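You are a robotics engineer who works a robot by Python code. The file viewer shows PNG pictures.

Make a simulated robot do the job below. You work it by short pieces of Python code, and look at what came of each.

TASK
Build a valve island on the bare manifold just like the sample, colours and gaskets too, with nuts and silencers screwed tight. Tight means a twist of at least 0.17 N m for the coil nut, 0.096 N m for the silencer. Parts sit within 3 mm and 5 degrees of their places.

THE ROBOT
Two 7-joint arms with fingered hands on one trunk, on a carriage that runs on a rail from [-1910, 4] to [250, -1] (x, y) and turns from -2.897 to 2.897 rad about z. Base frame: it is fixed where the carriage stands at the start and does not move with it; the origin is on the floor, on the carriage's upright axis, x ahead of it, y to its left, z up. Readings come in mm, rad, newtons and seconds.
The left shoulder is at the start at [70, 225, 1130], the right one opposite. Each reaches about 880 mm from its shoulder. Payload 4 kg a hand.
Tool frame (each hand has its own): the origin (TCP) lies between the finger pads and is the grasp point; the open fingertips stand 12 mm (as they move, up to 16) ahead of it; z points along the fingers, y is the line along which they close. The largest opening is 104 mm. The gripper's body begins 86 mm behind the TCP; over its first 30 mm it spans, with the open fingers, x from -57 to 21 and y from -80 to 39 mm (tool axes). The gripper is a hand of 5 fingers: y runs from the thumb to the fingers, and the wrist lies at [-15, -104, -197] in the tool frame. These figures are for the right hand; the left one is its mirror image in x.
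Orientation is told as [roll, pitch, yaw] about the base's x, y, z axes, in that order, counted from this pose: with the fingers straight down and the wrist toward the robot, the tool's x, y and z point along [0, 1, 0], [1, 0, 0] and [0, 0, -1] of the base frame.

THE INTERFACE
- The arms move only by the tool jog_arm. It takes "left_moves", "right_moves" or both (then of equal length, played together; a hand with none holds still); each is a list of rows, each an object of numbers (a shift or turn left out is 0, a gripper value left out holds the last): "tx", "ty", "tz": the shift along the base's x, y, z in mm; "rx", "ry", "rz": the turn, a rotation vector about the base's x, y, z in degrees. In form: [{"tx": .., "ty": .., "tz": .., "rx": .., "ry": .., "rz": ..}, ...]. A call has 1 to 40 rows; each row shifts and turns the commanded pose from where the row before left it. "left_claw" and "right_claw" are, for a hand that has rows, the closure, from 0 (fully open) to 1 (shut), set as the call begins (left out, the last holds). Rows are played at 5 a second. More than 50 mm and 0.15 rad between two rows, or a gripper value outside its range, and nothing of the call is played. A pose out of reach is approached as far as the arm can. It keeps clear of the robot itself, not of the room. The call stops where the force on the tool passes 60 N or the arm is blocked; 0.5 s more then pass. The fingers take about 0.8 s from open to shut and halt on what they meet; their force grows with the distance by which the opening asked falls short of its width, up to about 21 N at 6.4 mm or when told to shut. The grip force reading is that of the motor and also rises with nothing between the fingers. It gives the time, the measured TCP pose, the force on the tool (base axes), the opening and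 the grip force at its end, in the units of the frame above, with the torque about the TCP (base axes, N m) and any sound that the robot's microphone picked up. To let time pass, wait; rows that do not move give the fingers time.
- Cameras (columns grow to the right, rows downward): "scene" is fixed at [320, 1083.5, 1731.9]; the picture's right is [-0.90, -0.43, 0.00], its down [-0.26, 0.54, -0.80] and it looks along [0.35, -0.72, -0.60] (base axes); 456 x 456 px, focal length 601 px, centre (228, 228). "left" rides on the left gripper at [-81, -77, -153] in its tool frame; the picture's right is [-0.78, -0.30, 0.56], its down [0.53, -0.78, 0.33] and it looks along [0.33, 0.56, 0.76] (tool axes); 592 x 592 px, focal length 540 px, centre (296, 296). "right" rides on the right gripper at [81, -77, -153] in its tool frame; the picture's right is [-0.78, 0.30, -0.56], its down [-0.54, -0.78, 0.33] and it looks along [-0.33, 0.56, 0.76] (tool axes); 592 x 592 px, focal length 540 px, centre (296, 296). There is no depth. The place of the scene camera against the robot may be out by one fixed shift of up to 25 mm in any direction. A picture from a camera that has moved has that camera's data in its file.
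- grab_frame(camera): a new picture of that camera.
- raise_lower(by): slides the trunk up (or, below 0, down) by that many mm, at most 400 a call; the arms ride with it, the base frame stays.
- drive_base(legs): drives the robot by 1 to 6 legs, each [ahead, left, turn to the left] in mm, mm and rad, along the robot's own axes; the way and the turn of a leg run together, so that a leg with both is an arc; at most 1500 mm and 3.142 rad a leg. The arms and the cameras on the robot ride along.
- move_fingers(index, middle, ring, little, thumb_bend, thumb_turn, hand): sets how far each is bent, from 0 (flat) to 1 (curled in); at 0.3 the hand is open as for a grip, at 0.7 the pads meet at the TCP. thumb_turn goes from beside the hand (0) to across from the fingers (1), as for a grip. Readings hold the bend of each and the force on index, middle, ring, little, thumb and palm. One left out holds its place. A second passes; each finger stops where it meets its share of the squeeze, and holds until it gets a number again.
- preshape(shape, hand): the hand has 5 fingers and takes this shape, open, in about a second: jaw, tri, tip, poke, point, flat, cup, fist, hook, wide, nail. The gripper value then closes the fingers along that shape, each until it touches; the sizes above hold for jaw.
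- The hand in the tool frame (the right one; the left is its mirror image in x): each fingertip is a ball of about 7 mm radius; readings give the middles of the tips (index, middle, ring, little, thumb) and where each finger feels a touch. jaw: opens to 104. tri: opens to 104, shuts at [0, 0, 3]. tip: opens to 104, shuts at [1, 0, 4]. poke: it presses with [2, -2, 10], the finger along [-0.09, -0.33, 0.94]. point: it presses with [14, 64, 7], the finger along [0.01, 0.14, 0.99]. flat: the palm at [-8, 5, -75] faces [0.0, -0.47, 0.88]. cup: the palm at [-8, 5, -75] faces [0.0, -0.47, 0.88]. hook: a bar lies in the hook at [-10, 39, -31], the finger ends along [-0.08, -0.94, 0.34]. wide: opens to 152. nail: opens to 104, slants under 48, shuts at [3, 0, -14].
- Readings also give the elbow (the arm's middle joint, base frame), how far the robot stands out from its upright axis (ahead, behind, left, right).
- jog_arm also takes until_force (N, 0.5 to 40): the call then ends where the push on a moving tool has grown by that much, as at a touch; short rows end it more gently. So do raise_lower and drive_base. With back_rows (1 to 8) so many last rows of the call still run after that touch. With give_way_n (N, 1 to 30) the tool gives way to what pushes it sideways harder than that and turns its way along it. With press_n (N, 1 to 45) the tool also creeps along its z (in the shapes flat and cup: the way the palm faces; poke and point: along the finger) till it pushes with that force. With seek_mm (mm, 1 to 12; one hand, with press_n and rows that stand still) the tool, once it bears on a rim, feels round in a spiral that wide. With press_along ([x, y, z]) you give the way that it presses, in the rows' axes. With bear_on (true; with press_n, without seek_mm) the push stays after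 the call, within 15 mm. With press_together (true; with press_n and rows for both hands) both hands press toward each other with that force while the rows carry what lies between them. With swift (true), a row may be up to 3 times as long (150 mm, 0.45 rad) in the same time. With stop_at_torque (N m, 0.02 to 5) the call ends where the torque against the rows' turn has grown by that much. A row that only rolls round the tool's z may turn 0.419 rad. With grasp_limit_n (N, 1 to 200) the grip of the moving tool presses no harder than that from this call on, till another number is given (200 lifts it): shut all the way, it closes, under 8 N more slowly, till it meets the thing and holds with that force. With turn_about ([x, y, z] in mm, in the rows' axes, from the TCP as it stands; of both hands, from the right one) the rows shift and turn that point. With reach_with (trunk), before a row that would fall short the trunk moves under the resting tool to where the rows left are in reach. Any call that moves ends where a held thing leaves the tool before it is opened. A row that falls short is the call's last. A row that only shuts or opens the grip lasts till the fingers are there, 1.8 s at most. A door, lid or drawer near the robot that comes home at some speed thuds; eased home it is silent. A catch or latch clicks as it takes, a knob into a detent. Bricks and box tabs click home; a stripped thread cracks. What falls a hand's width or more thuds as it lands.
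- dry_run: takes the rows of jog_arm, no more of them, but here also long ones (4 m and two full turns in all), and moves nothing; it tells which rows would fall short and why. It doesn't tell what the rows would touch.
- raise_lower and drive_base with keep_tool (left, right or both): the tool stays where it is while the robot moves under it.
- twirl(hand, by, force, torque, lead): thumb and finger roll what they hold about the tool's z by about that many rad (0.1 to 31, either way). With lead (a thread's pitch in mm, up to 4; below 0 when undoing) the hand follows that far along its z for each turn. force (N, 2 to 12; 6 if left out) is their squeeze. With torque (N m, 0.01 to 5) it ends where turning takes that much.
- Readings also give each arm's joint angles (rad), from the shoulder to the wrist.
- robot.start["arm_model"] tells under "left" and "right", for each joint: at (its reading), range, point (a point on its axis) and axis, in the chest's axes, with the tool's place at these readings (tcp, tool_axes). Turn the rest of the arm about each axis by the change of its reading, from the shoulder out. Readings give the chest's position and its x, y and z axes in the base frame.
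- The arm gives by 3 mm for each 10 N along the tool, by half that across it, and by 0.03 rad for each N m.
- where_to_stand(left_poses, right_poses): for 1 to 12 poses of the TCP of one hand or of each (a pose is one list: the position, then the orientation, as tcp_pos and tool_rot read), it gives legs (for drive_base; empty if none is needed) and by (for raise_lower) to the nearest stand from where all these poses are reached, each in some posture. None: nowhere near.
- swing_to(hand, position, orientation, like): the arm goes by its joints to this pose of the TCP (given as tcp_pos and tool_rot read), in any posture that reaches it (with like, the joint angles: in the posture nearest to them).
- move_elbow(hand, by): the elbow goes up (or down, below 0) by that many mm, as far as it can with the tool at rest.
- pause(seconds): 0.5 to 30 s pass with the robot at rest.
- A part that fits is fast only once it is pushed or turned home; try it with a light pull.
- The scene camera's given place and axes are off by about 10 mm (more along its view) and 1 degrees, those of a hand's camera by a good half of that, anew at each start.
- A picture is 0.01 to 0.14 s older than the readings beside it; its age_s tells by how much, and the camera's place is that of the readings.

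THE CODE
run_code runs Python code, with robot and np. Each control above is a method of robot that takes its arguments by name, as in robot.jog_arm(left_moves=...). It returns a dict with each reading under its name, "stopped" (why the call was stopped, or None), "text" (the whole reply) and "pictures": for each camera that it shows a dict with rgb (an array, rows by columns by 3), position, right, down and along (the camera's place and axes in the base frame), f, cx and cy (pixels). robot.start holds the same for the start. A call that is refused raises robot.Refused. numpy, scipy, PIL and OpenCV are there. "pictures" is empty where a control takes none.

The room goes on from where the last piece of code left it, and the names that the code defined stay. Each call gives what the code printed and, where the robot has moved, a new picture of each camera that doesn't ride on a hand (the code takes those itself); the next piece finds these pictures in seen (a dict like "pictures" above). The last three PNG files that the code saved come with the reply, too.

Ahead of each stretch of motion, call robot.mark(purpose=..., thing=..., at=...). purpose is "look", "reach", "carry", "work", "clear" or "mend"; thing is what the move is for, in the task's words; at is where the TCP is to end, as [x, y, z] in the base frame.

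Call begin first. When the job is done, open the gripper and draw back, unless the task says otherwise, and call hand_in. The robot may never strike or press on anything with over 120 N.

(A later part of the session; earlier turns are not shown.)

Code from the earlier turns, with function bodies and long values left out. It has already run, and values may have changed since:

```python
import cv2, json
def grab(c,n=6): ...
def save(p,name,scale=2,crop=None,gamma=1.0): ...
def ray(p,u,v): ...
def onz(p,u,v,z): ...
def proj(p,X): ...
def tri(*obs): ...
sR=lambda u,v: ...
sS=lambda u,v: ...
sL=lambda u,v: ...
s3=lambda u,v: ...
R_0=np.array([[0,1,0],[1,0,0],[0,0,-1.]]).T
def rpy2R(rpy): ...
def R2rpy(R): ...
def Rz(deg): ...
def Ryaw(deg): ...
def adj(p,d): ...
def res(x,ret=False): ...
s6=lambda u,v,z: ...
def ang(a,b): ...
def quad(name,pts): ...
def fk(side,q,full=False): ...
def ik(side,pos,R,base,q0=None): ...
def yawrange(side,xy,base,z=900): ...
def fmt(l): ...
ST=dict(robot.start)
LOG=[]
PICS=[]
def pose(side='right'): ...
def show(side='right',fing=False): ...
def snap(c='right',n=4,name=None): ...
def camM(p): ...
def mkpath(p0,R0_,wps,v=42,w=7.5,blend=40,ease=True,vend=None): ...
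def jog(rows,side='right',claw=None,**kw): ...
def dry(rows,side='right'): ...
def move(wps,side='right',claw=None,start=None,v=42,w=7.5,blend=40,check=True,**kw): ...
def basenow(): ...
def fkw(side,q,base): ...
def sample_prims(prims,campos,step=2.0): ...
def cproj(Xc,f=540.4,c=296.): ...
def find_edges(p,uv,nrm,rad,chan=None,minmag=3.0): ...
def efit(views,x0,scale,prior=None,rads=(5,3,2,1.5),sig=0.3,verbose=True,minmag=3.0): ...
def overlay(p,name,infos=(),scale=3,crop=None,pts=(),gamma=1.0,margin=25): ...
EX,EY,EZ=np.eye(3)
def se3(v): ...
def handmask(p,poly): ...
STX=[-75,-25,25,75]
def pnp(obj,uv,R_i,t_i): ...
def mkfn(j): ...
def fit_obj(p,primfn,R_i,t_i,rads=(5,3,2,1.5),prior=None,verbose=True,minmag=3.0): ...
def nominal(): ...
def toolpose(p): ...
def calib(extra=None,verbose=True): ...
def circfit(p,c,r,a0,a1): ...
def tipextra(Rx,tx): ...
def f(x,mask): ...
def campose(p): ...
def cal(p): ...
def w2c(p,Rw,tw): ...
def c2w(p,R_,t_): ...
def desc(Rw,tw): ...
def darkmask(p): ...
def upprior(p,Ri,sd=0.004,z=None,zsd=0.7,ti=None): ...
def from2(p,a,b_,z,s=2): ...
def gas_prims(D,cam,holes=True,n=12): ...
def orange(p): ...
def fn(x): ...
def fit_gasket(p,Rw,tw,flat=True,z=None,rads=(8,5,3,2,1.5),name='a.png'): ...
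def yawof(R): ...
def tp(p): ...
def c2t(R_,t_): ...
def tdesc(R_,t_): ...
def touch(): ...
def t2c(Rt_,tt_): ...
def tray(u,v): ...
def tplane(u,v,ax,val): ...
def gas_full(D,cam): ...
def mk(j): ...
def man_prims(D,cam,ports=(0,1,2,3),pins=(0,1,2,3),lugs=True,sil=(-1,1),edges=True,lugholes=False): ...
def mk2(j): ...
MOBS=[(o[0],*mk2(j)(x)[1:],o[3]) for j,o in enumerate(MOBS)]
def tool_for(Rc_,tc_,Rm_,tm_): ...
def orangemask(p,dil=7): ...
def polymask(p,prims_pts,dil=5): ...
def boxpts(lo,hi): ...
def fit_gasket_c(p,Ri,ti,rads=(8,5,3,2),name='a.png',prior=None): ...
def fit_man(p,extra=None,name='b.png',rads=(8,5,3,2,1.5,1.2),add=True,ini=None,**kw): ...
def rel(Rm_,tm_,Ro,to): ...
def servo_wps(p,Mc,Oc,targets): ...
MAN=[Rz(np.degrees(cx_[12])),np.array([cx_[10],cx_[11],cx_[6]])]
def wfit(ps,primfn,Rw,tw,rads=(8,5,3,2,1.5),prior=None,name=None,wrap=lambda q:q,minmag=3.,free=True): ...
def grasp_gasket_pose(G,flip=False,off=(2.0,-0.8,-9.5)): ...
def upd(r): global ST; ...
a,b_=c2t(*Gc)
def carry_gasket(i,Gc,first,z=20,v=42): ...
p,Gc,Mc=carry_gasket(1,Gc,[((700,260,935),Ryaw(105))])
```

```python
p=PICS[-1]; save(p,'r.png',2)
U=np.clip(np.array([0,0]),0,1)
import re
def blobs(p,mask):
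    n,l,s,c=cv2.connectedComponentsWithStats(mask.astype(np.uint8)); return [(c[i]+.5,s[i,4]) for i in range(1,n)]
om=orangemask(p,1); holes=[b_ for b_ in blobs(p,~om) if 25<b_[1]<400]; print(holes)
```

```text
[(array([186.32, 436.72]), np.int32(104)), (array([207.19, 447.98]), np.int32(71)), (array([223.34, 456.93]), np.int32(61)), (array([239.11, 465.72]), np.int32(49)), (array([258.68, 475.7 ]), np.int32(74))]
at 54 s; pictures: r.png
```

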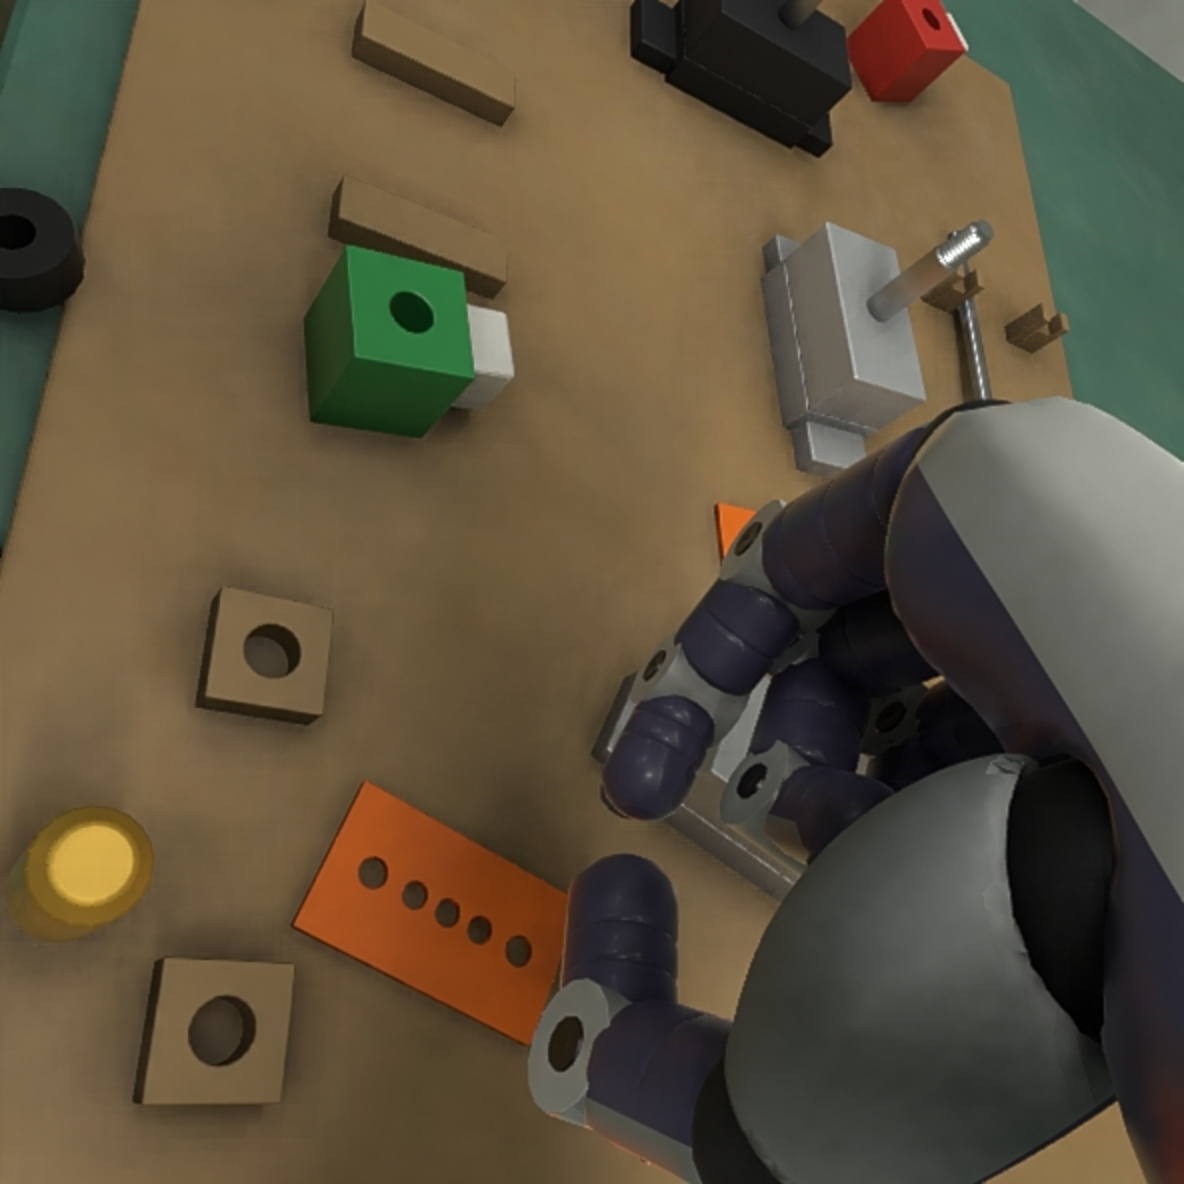

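```python
Gc=fit_gasket_c(p,*w2c(p,*from2(p,(373,873),(517,951),872)),name=None); G3=c2w(p,*Gc)
def box_edges(lo,hi,cam,n=6,bottom=True,vert=True,skip=()):
    """visible edges of an axis-aligned box"""
    lo=np.array(lo,float);hi=np.array(hi,float); pr=[]
    vis={(a,s):(cam[a]>hi[a]+3 if s else cam[a]<lo[a]-3) for a in range(3) for s in(0,1)}
    for ax in range(3):
        a,b_=[k for k in range(3) if k!=ax]
        for sa in(0,1):
            for sb in(0,1):
                if not(vis[(a,sa)] or vis[(b_,sb)]): continue
                if ax==2 and not vert: continue
                if ax!=2 and sb==0 and not bottom: continue
                if (ax,sa,sb) in skip: continue
                A=lo.copy();A[a]=(lo,hi)[sa][a];A[b_]=(lo,hi)[sb][b_];B=A.copy();B[ax]=hi[ax]
                pr.append(('L',A,B,max(2,int(n*min(2.5,(hi[ax]-lo[ax])/20)))))
    return pr
VD=dict(bl=26.,bw=14.,H=33.,pl=28.,pw=16.,ph=9.,fl=42.,fw=11.,fh=7.,sr=4.,sh=61.)
def valve_prims(D,cam,stem=True,low=True):
    pr=box_edges((-D['bl'],-D['bw'],D['ph']),(D['bl'],D['bw'],D['H']),cam,8,bottom=False)
    if low:
        sy=np.sign(cam[1]); sx=np.sign(cam[0])
        if abs(cam[1])>D['pw']+10: pr.append(('L',(-D['pl'],sy*D['pw'],0),(D['pl'],sy*D['pw'],0),14))
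        for s in(-1,1):
            if s==sx or abs(cam[0])<25:
                lo,hi=sorted([s*D['pl'],s*D['fl']])
                pr+=box_edges((lo,-D['fw'],0),(hi,D['fw'],D['fh']),cam,6,skip=[(1,0 if s>0 else 1,0),(1,0 if s>0 else 1,1),(2,0 if s>0 else 1,0),(2,0 if s>0 else 1,1)])
    if stem:
        pr.append(('Y',(0,0,D['H']+1),(0,0,D['sh']),D['sr'],10))
        a=np.degrees(np.arctan2(cam[1],cam[0])); pr.append(('C',(0,0,D['H']),EX,EY,D['sr'],8,a-75,a+75))
    return pr
a,b_=cal(PICS[11]),cal(p)
for n,u,v in[('top NW',(457,707),(829,224)),('top SW',(336,877),(854,376)),('top SE',(426,955),(925,399)),('stem',(528,793),(984,231)),('foot',(272,943),(809,459)),('footb',(263,943),(797,466)),('stembase',(449,822),(882,306))]:
    print(n,tri((a,u[0]/2,u[1]/2),(b_,v[0]/2,v[1]/2)))
```

```text
view 25 n 173 / 180 med 0.13 inl 0.97
 gasket pos=[738.53, 112.05, 872.26] yaw=-21.82 up=[0.69, 0.9] [0.12 0.1  0.35] [0.35 0.29 0.1 ]
   tool pos=[-2.18, -7.31, 59.05] xaxis=[-1.0, -0.01, -0.026] zaxis=[0.026, 0.003, -1.0]
top NW (array([838.4 , 315.95, 903.17]), [0.2, 0.2])
top SW (array([844.28, 263.86, 901.02]), [0.8, 0.8])
top SE (array([872.94, 265.84, 901.6 ]), [0.7, 0.7])
stem (array([855.98, 291.72, 942.1 ]), [0.2, 0.2])
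foot (array([848.55, 250.62, 875.7 ]), [0.6, 0.6])
footb (array([847.87, 250.39, 870.99]), [0.5, 0.5])
stembase (array([856.06, 291.85, 904.2 ]), [0.4, 0.4])
at 54 s; pictures: none, as the robot has not moved
```

```python
VD.update(H=32.,fh=6.)
def wfitdims(ps,primfn,D0,keys,Rw,tw,rads=(4,3,2,1.5,1.2),prior=None,name=None):
    n=len(ps)
    def mk(j):
        q=ps[j]; Rc_,pc=campose(q); cam=Rw.T@(pc-tw)
        def fn(x):
            D=dict(D0); D.update(zip(keys,x[6+3*n:])); dR,dt=se3(x); return primfn(D,cam),Rc_.T@Rw@dR,Rc_.T@(tw+Rw@dt-pc+x[6+3*j:9+3*j])
        return fn
    d0=np.array([D0[k] for k in keys])
    def pri(x):
        r=list(x[6:6+3*n]/0.6)+list((x[6+3*n:]-d0)/2)
        if prior: dR,dt=se3(x); r+=list(prior(Rw@dR,tw+Rw@dt))
        return np.array(r)
    x,sd,info=efit([(q,mk(j)) for j,q in enumerate(ps)],np.r_[np.zeros(6+3*n),d0],[1,1,1,.005,.005,.005]+[1]*(3*n+len(keys)),prior=pri,rads=rads)
    dR,dt=se3(x); out=(Rw@dR,tw+Rw@dt); print(desc(*out),dict(zip(keys,np.round(x[6+3*n:],2).tolist())),sd[6+3*n:])
    if name:
        for j,q in enumerate(ps[:3]): overlay(q,f'{name}{j}.png',info[j])
    return out,dict(zip(keys,x[6+3*n:]))
flat=lambda z,zs=0.7:(lambda R,t:np.r_[R[:2,2]/.003,(t[2]-z)/zs])
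VG2,d=wfitdims([PICS[11],PICS[25]],valve_prims,VD,['bl','bw','H','pw','fl','fw','fh','sr'],Rz(95.5),np.array([856,291.8,870.2]),prior=flat(870.2),name='w')
```

```text
Traceback (most recent call last):
  File "code45", line 21, in <module>
    VG2,d=wfitdims([PICS[11],PICS[25]],valve_prims,VD,['bl','bw','H','pw','fl','fw','fh','sr'],Rz(95.5),np.array([856,291.8,870.2]),prior=flat(870.2),name='w')
          ~~~~~~~~^^^^^^^^^^^^^^^^^^^^^^^^^^^^^^^^^^^^^^^^^^^^^^^^^^^^^^^^^^^^^^^^^^^^^^^^^^^^^^^^^^^^^^^^^^^^^^^^^^^^^^^^^^^^^^^^^^^^^^^^^^^^^^^^^^^^^^^^^^^^^
  File "code45", line 15, in wfitdims
    x,sd,info=efit([(q,mk(j)) for j,q in enumerate(ps)],np.r_[np.zeros(6+3*n),d0],[1,1,1,.005,.005,.005]+[1]*(3*n+len(keys)),prior=pri,rads=rads)
              ~~~~^^^^^^^^^^^^^^^^^^^^^^^^^^^^^^^^^^^^^^^^^^^^^^^^^^^^^^^^^^^^^^^^^^^^^^^^^^^^^^^^^^^^^^^^^^^^^^^^^^^^^^^^^^^^^^^^^^^^^^^^^^^^^^^
  File "code13", line 63, in efit
    s=least_squares(f,x,x_scale=scale,max_nfev=25); x=s.x
  File "code13", line 59, in f
    uv,_,_=pts(p,fn,x); e=((uv-t)*n).sum(1)[ok]/sg
                            ~~^~
ValueError: operands could not be broadcast together with shapes (160,2) (159,2)
at 54 s; pictures: none, as the robot has not moved
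```

```python
def box_edges(lo,hi,cam,n=6,bottom=True,vert=True,skip=()):
    lo=np.array(lo,float);hi=np.array(hi,float); pr=[]
    vis={(a,s):(cam[a]>round(hi[a]/50)*0+hi[a]+3 if s else cam[a]<lo[a]-3) for a in range(3) for s in(0,1)}
    for ax in range(3):
        a,b_=[k for k in range(3) if k!=ax]
        for sa in(0,1):
            for sb in(0,1):
                if not(vis[(a,sa)] or vis[(b_,sb)]): continue
                if ax==2 and not vert: continue
                if ax!=2 and sb==0 and not bottom: continue
                if (ax,sa,sb) in skip: continue
                A=lo.copy();A[a]=(lo,hi)[sa][a];A[b_]=(lo,hi)[sb][b_];B=A.copy();B[ax]=hi[ax]; L=hi[ax]-lo[ax]
                pr.append(('L',A,B,n//2 if L<9.5 else n if L<38 else 2*n))
    return pr
VG2,d=wfitdims([PICS[11],PICS[25]],valve_prims,VD,['bl','bw','H','pw','fl','fw','fh','sr'],Rz(95.5),np.array([856,291.8,870.2]),prior=flat(870.2),name='w')
```

```text
view 11 n 143 / 150 med 0.104 inl 0.92
  view 25 n 95 / 150 med 0.198 inl 0.91
pos=[856.27, 292.19, 870.24] yaw=94.81 up=[0.01, -0.1] {'bl': 27.7, 'bw': 14.89, 'H': 31.29, 'pw': 14.96, 'fl': 41.86, 'fw': 11.82, 'fh': 7.22, 'sr': 4.42} [0.09 0.05 0.15 0.09 0.15 0.06 0.22 0.03]
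at 54 s; pictures: w0.png, w1.png
```

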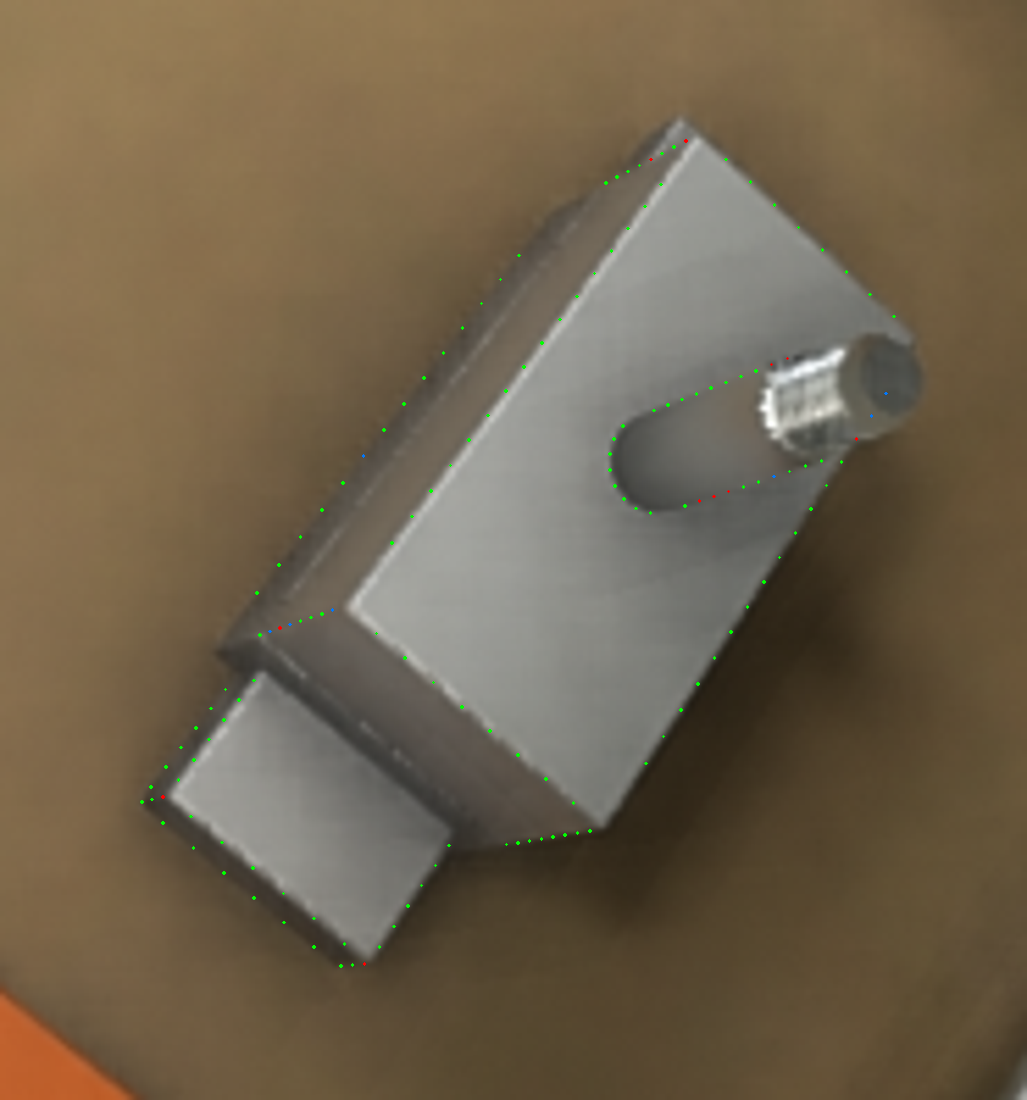

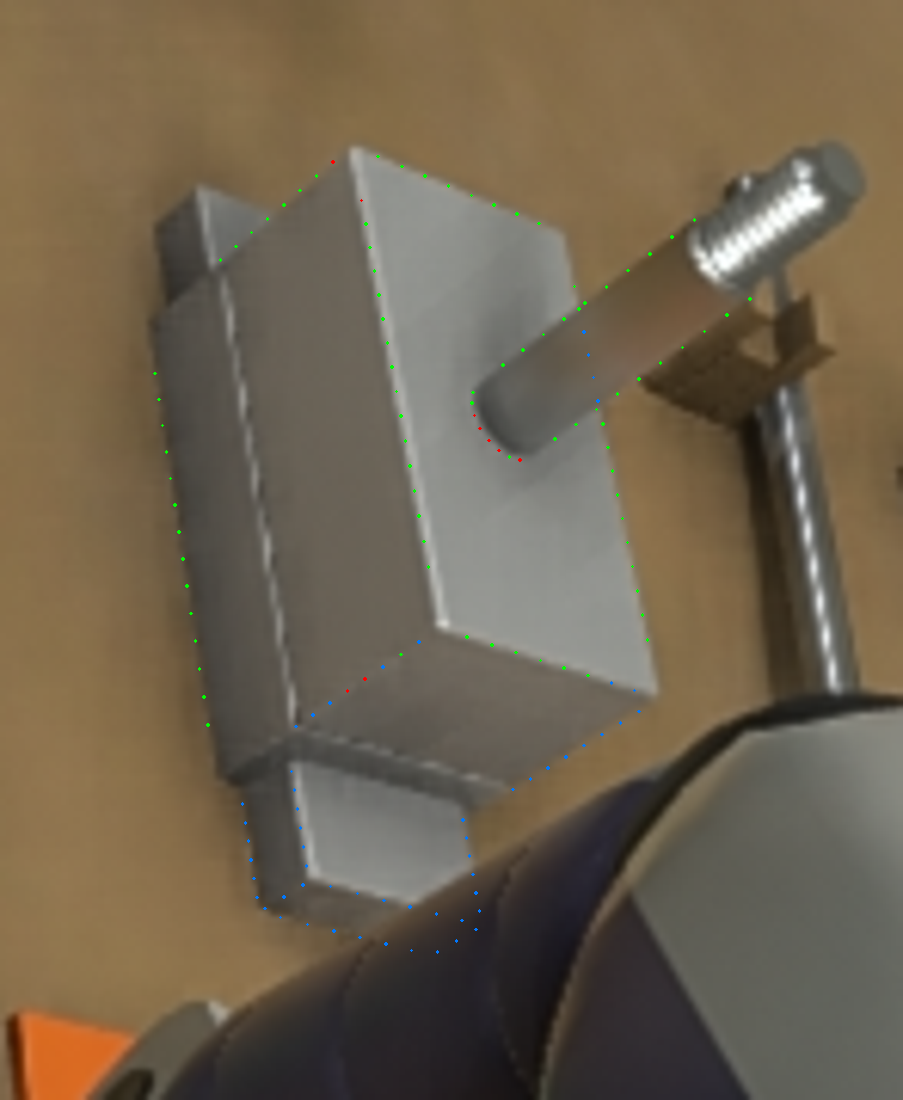

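```python
VD.update(bl=27.8,bw=14.9,H=31.6,pl=27.9,pw=14.95,fl=41.9,fw=11.85,fh=7.5,sr=4.45,sh=56.,ph=10.)
def pinch_gasket(p,G,zs,purpose='reach',claw=0.585,yaw=None):
    y=yawof(G[0])+90; cur=yawof(pose()[1]@R_0.T) if yaw is None else yaw
    y=y+180*round((cur-y)/180); Rg=Ryaw(y); tg=G[1]-Rg@[-0.5,-1.5,0]; tg[2]=G[1][2]-9.0+3.0
    robot.mark(purpose=purpose,thing='gasket',at=[float(v) for v in tg])
    move([(tg+[0,0,22],Rg),(tg,None)],start=tp(p),v=25,blend=15,claw=claw)
    for k in range(3):
        r=jog([{}]*(6 if k==0 else 3),press_n=3); show(fing=True); touch()
        ff=ST['right_finger forces']
        if ff[0]+ff[4]>2: break
    r=jog([{}]*5,claw=1.0,press_n=3,grasp_limit_n=6); show(fing=True); touch()
    p=snap('right',4); p['mask']=darkmask(p)
    Gc=fit_gasket_c(p,*w2c(p,*G),rads=(14,10,8,5,3,2)); a,b_=c2t(*Gc); print('edges',b_+a@[0,16,0],b_+a@[0,-16,0]); return p,Gc
p,Gc=pinch_gasket(p,G3,870,'mend')
```

```text
t=55.2 stop=None pos=[737.2, 111.7, 864.2] rpy=[0.23, 0.29, 68.35] F=[-0.4, 0.5, 0.1] T=[0.0, -0.01, 0.01] w=43.3 gf=0.1
  >> ["right joints allow a turn about the tool's z of: [2.269, -3.665]"]
t=56.5 stop=None pos=[738.1, 112.3, 861.2] rpy=[0.11, -0.06, 68.35] F=[-0.1, -0.8, 4.2] T=[0.05, -0.03, -0.04] w=43.3 gf=0.0
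  tips=[[1.4, 29.1, -14.2], [-9.0, -3.9, -46.3], [-25.3, -6.7, -55.0], [-35.5, -7.8, -61.2], [1.3, -30.5, -14.7]] ff=[2.8, 0.0, 0.0, 0.1, 1.7, 0.0] bend=[0.63, 0.93, 0.95, 0.96, 0.41, 1.0] q=[0.609, 1.272, -1.145, 2.157, 0.667, -0.749, 0.679] elbow=[720.7, -295.2, 1151.7]
  touch [[5.1, 25.0, -6.7], None, None, None, [-3.2, -24.7, -6.9]]
t=58.1 stop=None pos=[738.2, 112.3, 861.0] rpy=[0.23, -0.06, 68.35] F=[-1.2, -1.3, 4.2] T=[0.0, -0.02, 0.04] w=27.1 gf=5.9
  tips=[[3.2, 14.7, -13.4], [-9.0, -3.9, -48.5], [-24.4, -7.7, -56.2], [-35.5, -7.8, -61.2], [0.7, -28.2, -15.0]] ff=[7.7, 0.0, 0.0, 0.1, 7.3, 0.1] bend=[0.73, 0.93, 0.95, 0.96, 0.43, 1.0] q=[0.607, 1.274, -1.145, 2.159, 0.667, -0.749, 0.681] elbow=[720.7, -295.2, 1151.7]
  touch [[0.7, 11.2, -7.5], None, None, None, [-1.7, -23.6, -6.9]]
  view 26 n 23 / 162 med 0.115 inl 0.74
 gasket pos=[707.78, 101.5, 917.69] yaw=-8.05 up=[17.69, -20.4] [0.23 0.04 0.17] [0.33 0.14 0.13]
   tool pos=[24.94, -20.99, -55.48] xaxis=[-0.903, 0.218, 0.37] zaxis=[-0.414, -0.217, -0.884]
edges [ 26.75  -5.77 -60.07] [ 23.14 -36.21 -50.89]
at 58 s; pictures: scene, a.png
```

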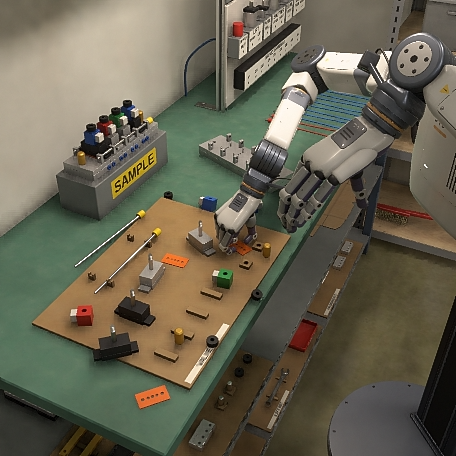

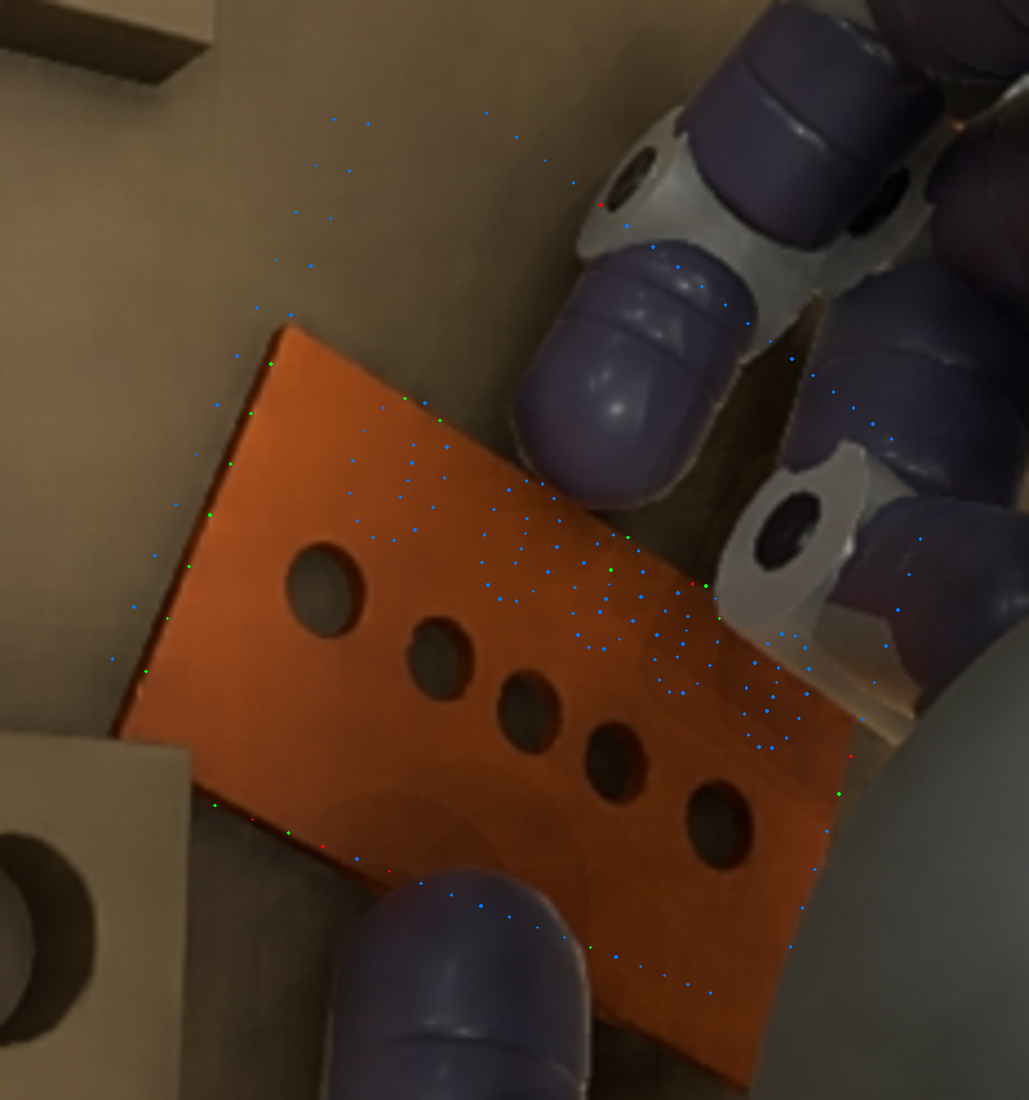

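```python
def gas_init():
    T_=ST['right_touch']; y=(T_[0][1]+T_[4][1])/2
    return t2c(np.diag([-1.,1,-1]),[-0.5,y,-9.3])
def lift_gasket(extra=()):
    p0,_=pose(); robot.mark(purpose='carry',thing='gasket',at=[float(p0[0]),float(p0[1]),float(p0[2]+38)])
    r=jog([{'tz':4},{'tz':8},{'tz':8},{'tz':8},{'tz':10}]); show(fing=True); touch()
    p=snap('right',4); p['mask']=darkmask(p)
    Gc=fit_gasket_c(p,*gas_init(),rads=(10,8,5,3,2)); a,b_=c2t(*Gc); print('edges',b_+a@[0,16,0],b_+a@[0,-16,0]); return p,Gc
p,Gc=lift_gasket()
```

```text
t=59.6 stop=None pos=[738.1, 111.6, 897.7] rpy=[0.23, 0.06, 68.35] F=[-0.2, 0.8, 0.2] T=[0.02, -0.01, -0.01] w=25.6 gf=6.0
  tips=[[3.5, 16.1, -12.4], [-8.0, -2.5, -59.4], [-25.1, -6.4, -64.9], [-36.9, -6.4, -70.3], [1.9, -26.1, -14.6]] ff=[6.2, 0.1, 0.0, 0.0, 6.5, 0.1] bend=[0.72, 1.0, 1.0, 1.0, 0.47, 1.0] q=[0.663, 1.316, -1.108, 2.222, 0.768, -0.81, 0.649] elbow=[726.2, -302.4, 1169.4]
  touch [[-0.8, 11.9, -8.2], None, None, None, [-1.2, -21.4, -6.9]]
  view 27 n 147 / 180 med 0.119 inl 0.99
 gasket pos=[736.32, 107.1, 907.8] yaw=-23.81 up=[-2.19, 2.06] [0.1 0.1 0.2] [0.22 0.17 0.09]
   tool pos=[0.26, -5.31, -9.1] xaxis=[-0.998, -0.039, -0.053] zaxis=[0.052, 0.018, -0.998]
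edges [-0.38 10.67 -8.85] [  0.89 -21.3   -9.36]
at 60 s; pictures: scene, a.png
```

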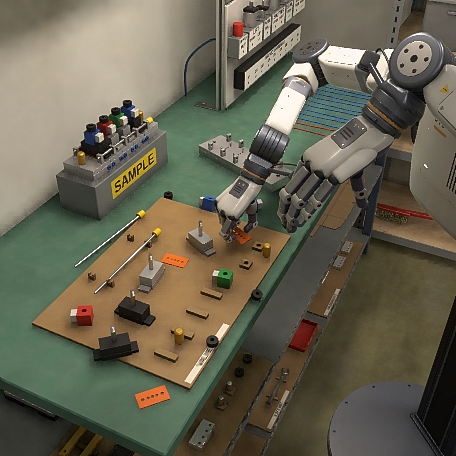

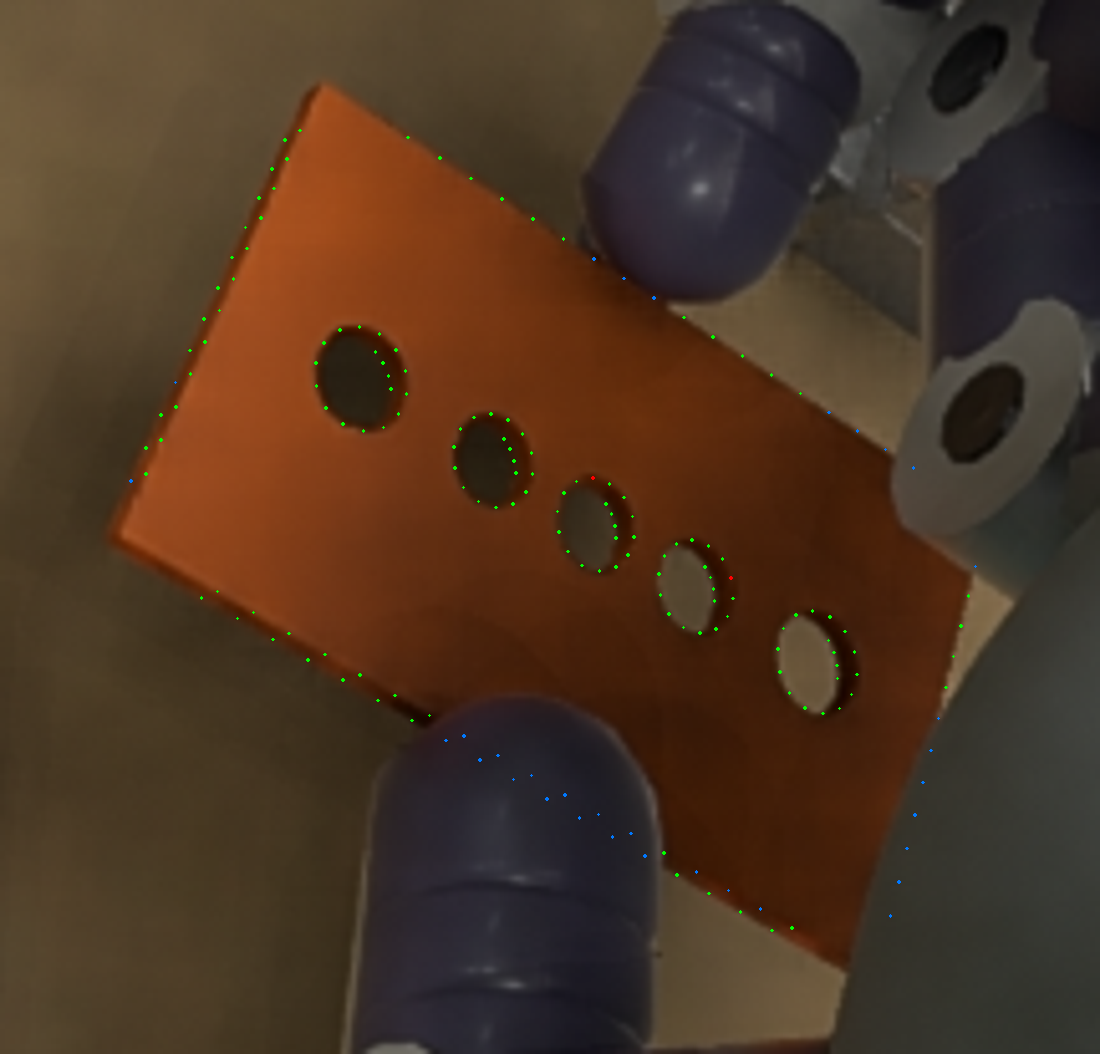

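```python
def carry_gasket(i,Gc,first,z=20,v=42):
    pt,Rt=tool_for(*Gc,Rz(-90),(STX[i],0,z))
    wps=first+[(pt+[0,0,32],Rt),(pt,None)]
    rows=mkpath(*pose(),wps,v=v); d=dry(rows)['text']; print(len(rows),d.split('\n')[0],np.degrees(R2rpy(Rt)))
    assert d.startswith('every')
    robot.mark(purpose='carry',thing='gasket',at=[float(v) for v in pt])
    move(wps,v=v); touch(); assert not ST['stopped']
    p=snap('right',4); p['mask']=darkmask(p)
    Gc=fit_gasket_c(p,*Gc); Mc=fit_man(p,orangemask(p))
    print('in manifold',desc(*rel(*Mc,*Gc))); return p,Gc,Mc
print(len(MOBS),[o[0]['idx'] for o in MOBS])
MOBS=[o for o in MOBS if o[0]['idx']!=25]
p,Gc,Mc=carry_gasket(1,Gc,[((742,75,938),Ryaw(60))])
```

```text
9 [2, 3, 5, 6, 7, 10, 18, 19, 20]
14 every row is in reach [  3.01  -1.03 -17.89]
t=63.0 stop=None pos=[860.2, -228.1, 901.1] rpy=[2.86, -1.09, -18.05] F=[0.3, 0.3, 0.6] T=[0.0, 0.02, 0.04] w=25.8 gf=6.2
  >> ["right joints allow a turn about the tool's z of: [1.745, -6.283]"]
  touch [[-2.2, 10.5, -8.3], None, None, None, [-3.8, -21.3, -7.2]]
  view 28 n 141 / 180 med 0.105 inl 0.99
 gasket pos=[853.8, -228.03, 911.04] yaw=-106.78 up=[0.07, 2.29] [0.1  0.09 0.21] [0.24 0.19 0.09]
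   tool pos=[-0.65, -5.83, -9.16] xaxis=[-0.996, 0.024, -0.088] zaxis=[0.089, 0.008, -0.996]
  view 28 n 223 / 538 med 0.102 inl 0.97
 manifold pos=[877.8, -233.94, 891.24] yaw=-20.07 up=[-0.02, -0.12] [0.05 0.02 0.08] [0.05 0.03 0.01]
in manifold pos=[-24.58, -2.65, 19.8] yaw=-86.70 up=[-0.74, 2.29]
at 63 s; pictures: scene, a.png, b.png
```

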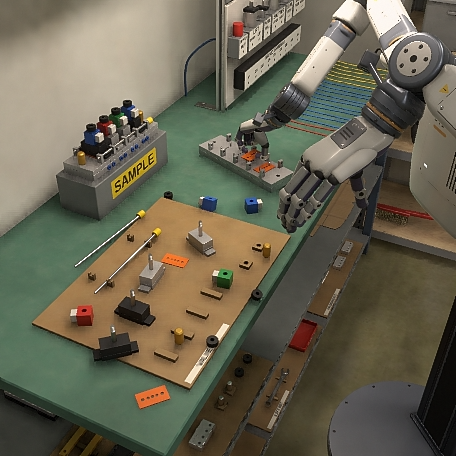

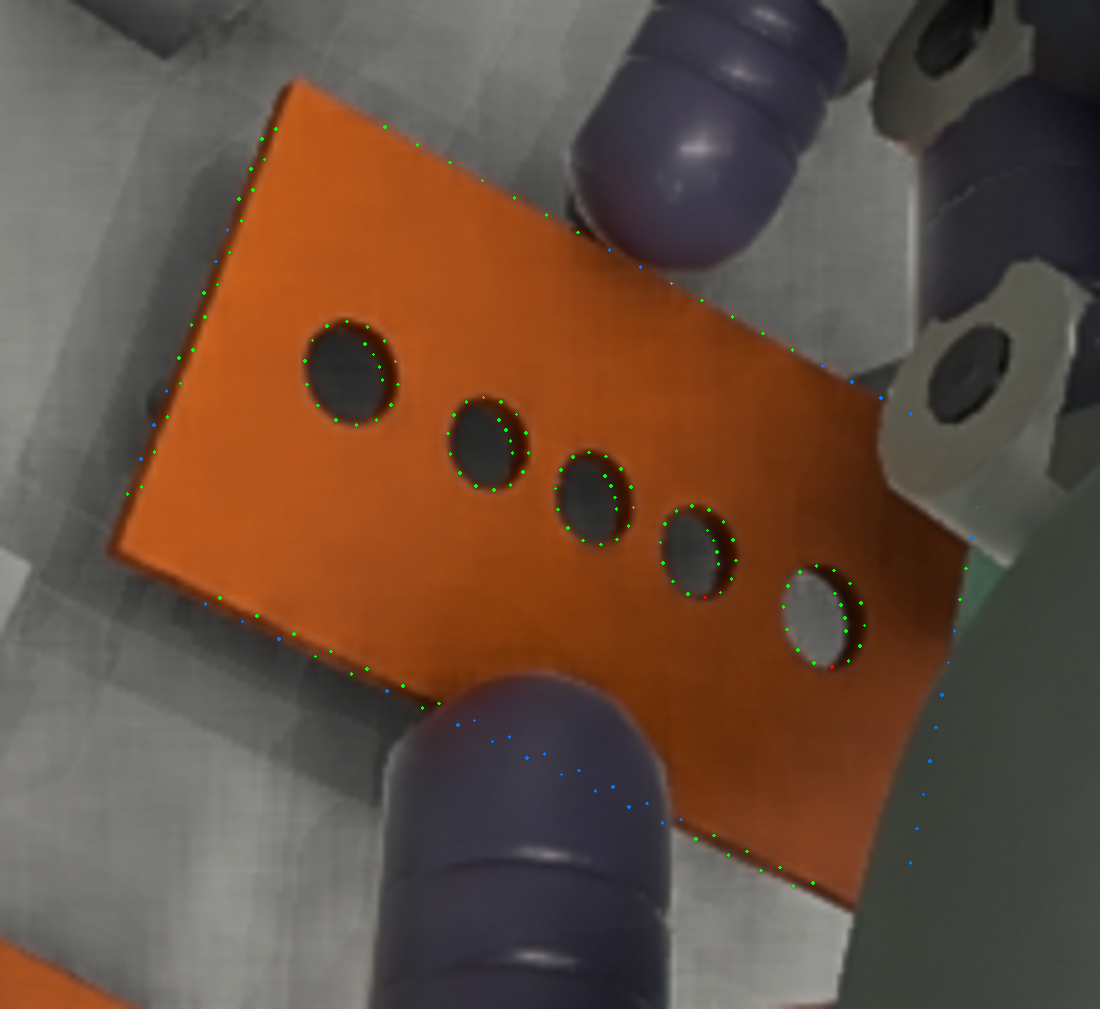

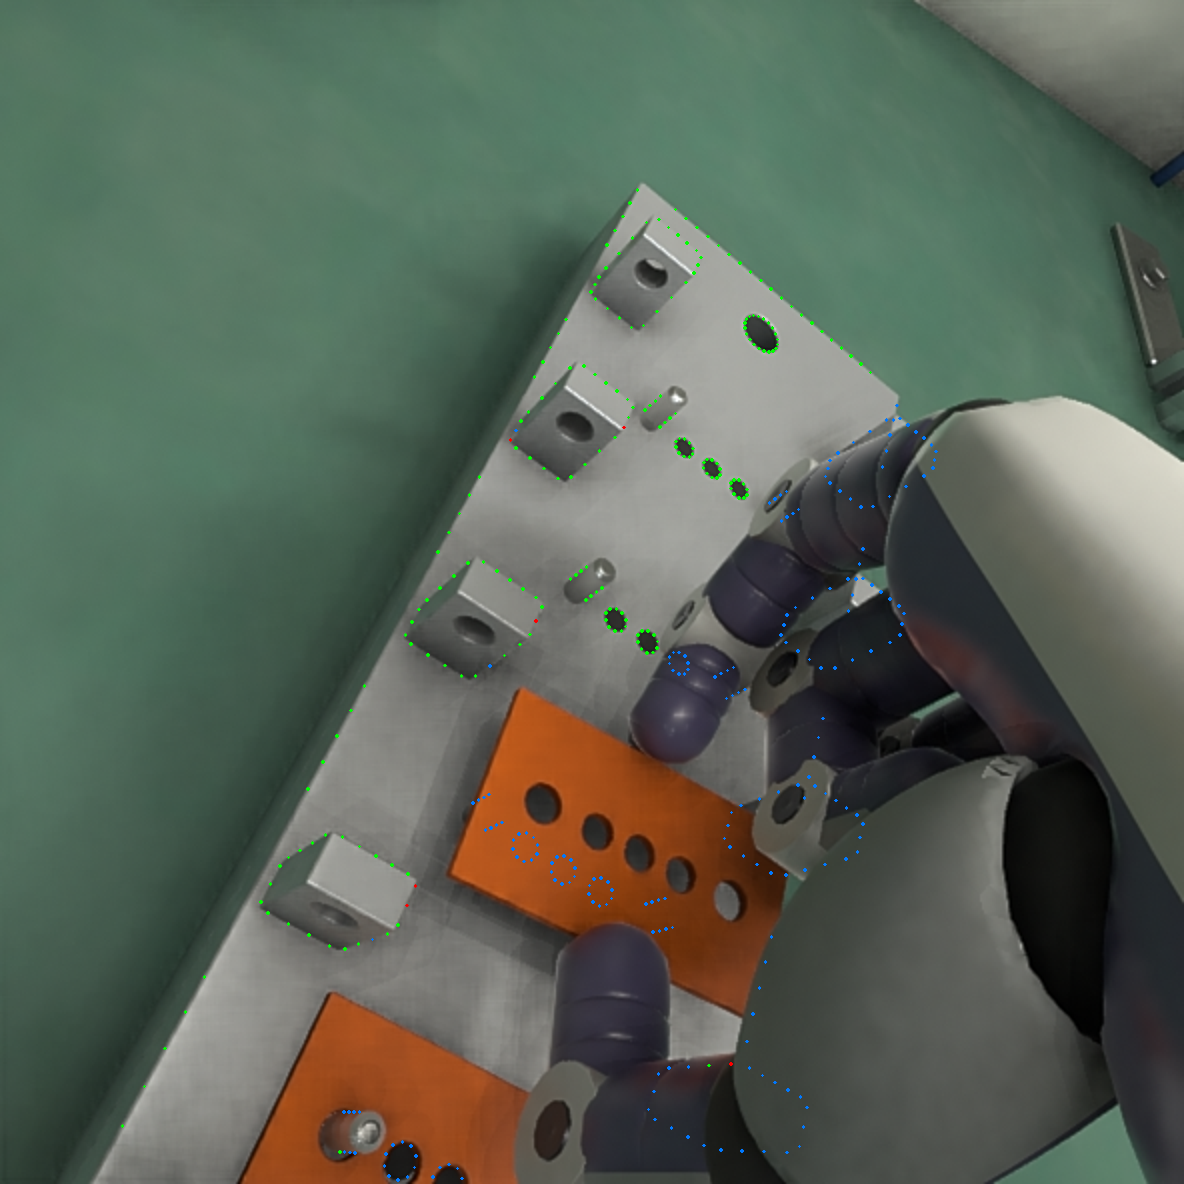

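```python
def set_gasket(i,p,Mc,Gc,zend=6.0):
    Rrel,trel=rel(*Mc,*Gc); Rr_=Rz(-90-yawof(Rrel))@Rrel
    st,wps=servo_wps(p,Mc,Gc,[(Rr_,(STX[i],0,17.5)),(Rr_,(STX[i],0,zend))])
    robot.mark(purpose='carry',thing='gasket',at=[float(v) for v in wps[-1][0]])
    move(wps,start=st,v=4,w=2,blend=2.5); touch()
    p=snap('right',4); p['mask']=darkmask(p)
    Gc=fit_gasket_c(p,*Gc); Mc=fit_man(p,orangemask(p),name=None)
    print('in manifold',desc(*rel(*Mc,*Gc))); return p,Gc,Mc
p,Gc,Mc=set_gasket(1,p,Mc,Gc)
```

```text
t=64.6 stop=None pos=[858.6, -226.1, 889.5] rpy=[2.81, -1.2, -21.49] F=[1.1, -1.3, 2.7] T=[0.0, 0.04, -0.02] w=24.8 gf=6.1
  >> ["right joints allow a turn about the tool's z of: [1.571, -6.283]"]
  touch [[-2.2, 11.5, -7.0], None, None, None, [-1.8, -21.2, -6.5]]
  view 29 n 129 / 168 med 0.145 inl 0.94
 gasket pos=[853.91, -225.14, 898.84] yaw=-111.57 up=[2.95, 12.26] [0.06 0.09 0.23] [0.3  0.35 0.13]
   tool pos=[-0.5, -5.39, -8.59] xaxis=[-0.964, 0.003, -0.266] zaxis=[0.266, -0.011, -0.964]
  view 29 n 220 / 538 med 0.125 inl 0.97
 manifold pos=[877.31, -233.94, 891.02] yaw=-20.11 up=[-0.04, -0.1] [0.05 0.03 0.08] [0.05 0.03 0.01]
in manifold pos=[-24.99, 0.23, 7.83] yaw=-91.46 up=[-1.44, 12.63]
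at 65 s; pictures: scene, a.png
```

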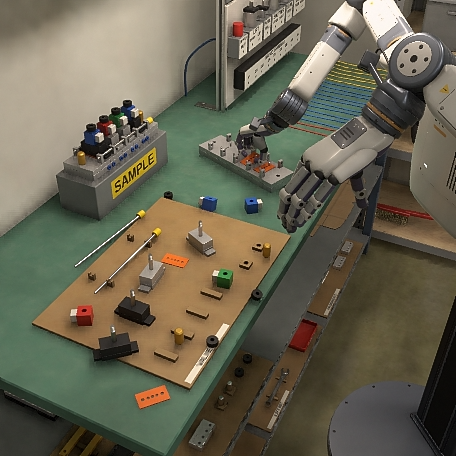

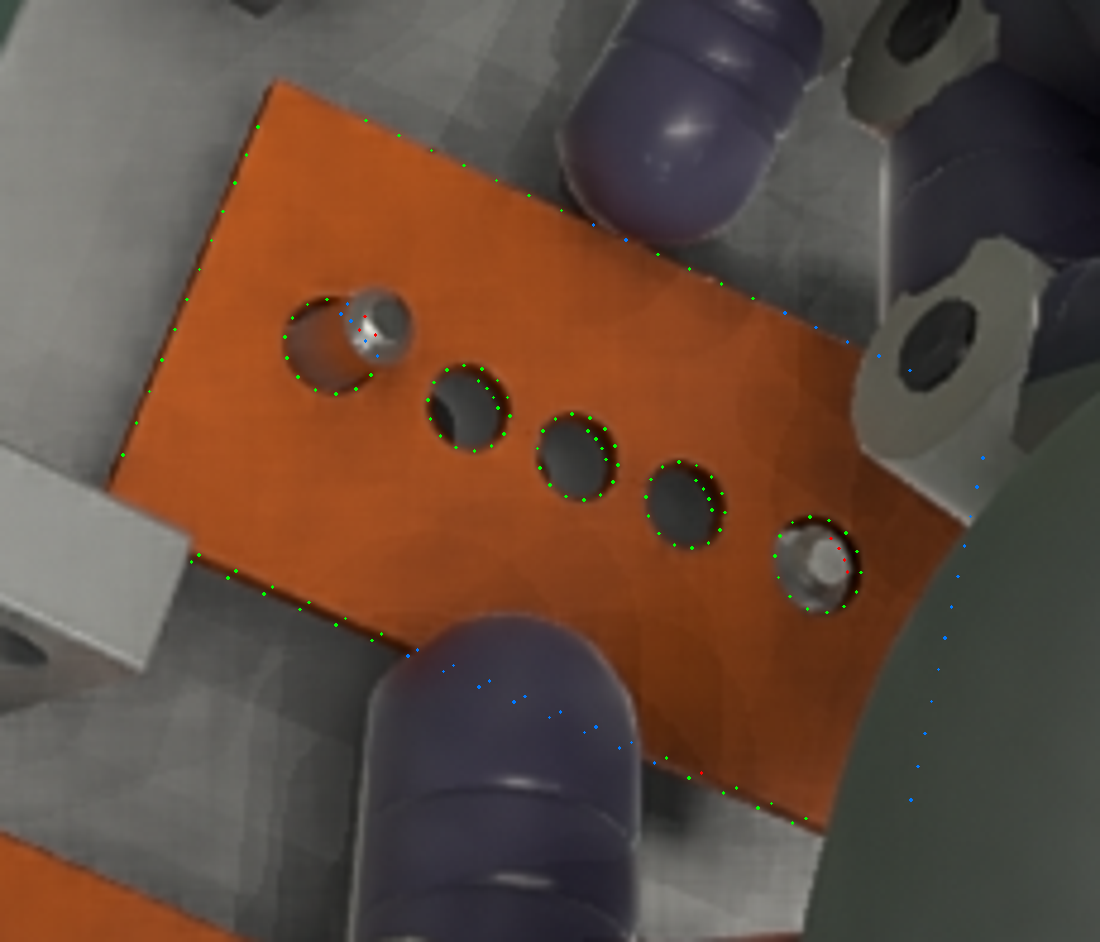

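```python
def mrow(dx=0,dy=0,dz=0,rz=0):
    d=MAN[0]@np.array([dx,dy,dz],float); return dict(tx=float(d[0]),ty=float(d[1]),tz=float(d[2]),rz=float(rz))
r=jog([mrow(0.7,-0.5,0,1.2),mrow(dz=-1),mrow(dz=-1)]); show(); touch()
p=snap('right',4); p['mask']=darkmask(p)
Gc=fit_gasket_c(p,*Gc); Mc=fit_man(p,orangemask(p),name=None)
print('in manifold',desc(*rel(*Mc,*Gc)))
```

```text
t=65.6 stop=None pos=[861.2, -225.7, 887.2] rpy=[2.86, -1.09, -20.11] F=[0.6, 0.5, 0.5] T=[-0.01, 0.01, -0.03] w=25.2 gf=6.0
  touch [[-1.5, 10.4, -8.0], None, None, None, [-3.1, -20.9, -6.9]]
  view 30 n 137 / 180 med 0.139 inl 0.97
 gasket pos=[855.03, -224.61, 896.62] yaw=-108.94 up=[0.89, 5.14] [0.08 0.09 0.21] [0.26 0.22 0.09]
   tool pos=[-0.4, -5.98, -9.47] xaxis=[-0.99, 0.023, -0.139] zaxis=[0.139, 0.001, -0.99]
  view 30 n 217 / 538 med 0.142 inl 0.96
 manifold pos=[878.24, -233.3, 891.2] yaw=-20.06 up=[0.01, -0.08] [0.05 0.03 0.08] [0.05 0.03 0.01]
in manifold pos=[-24.79, 0.21, 5.4] yaw=-88.89 up=[-0.97, 5.21]
at 66 s; pictures: scene, a.png
```

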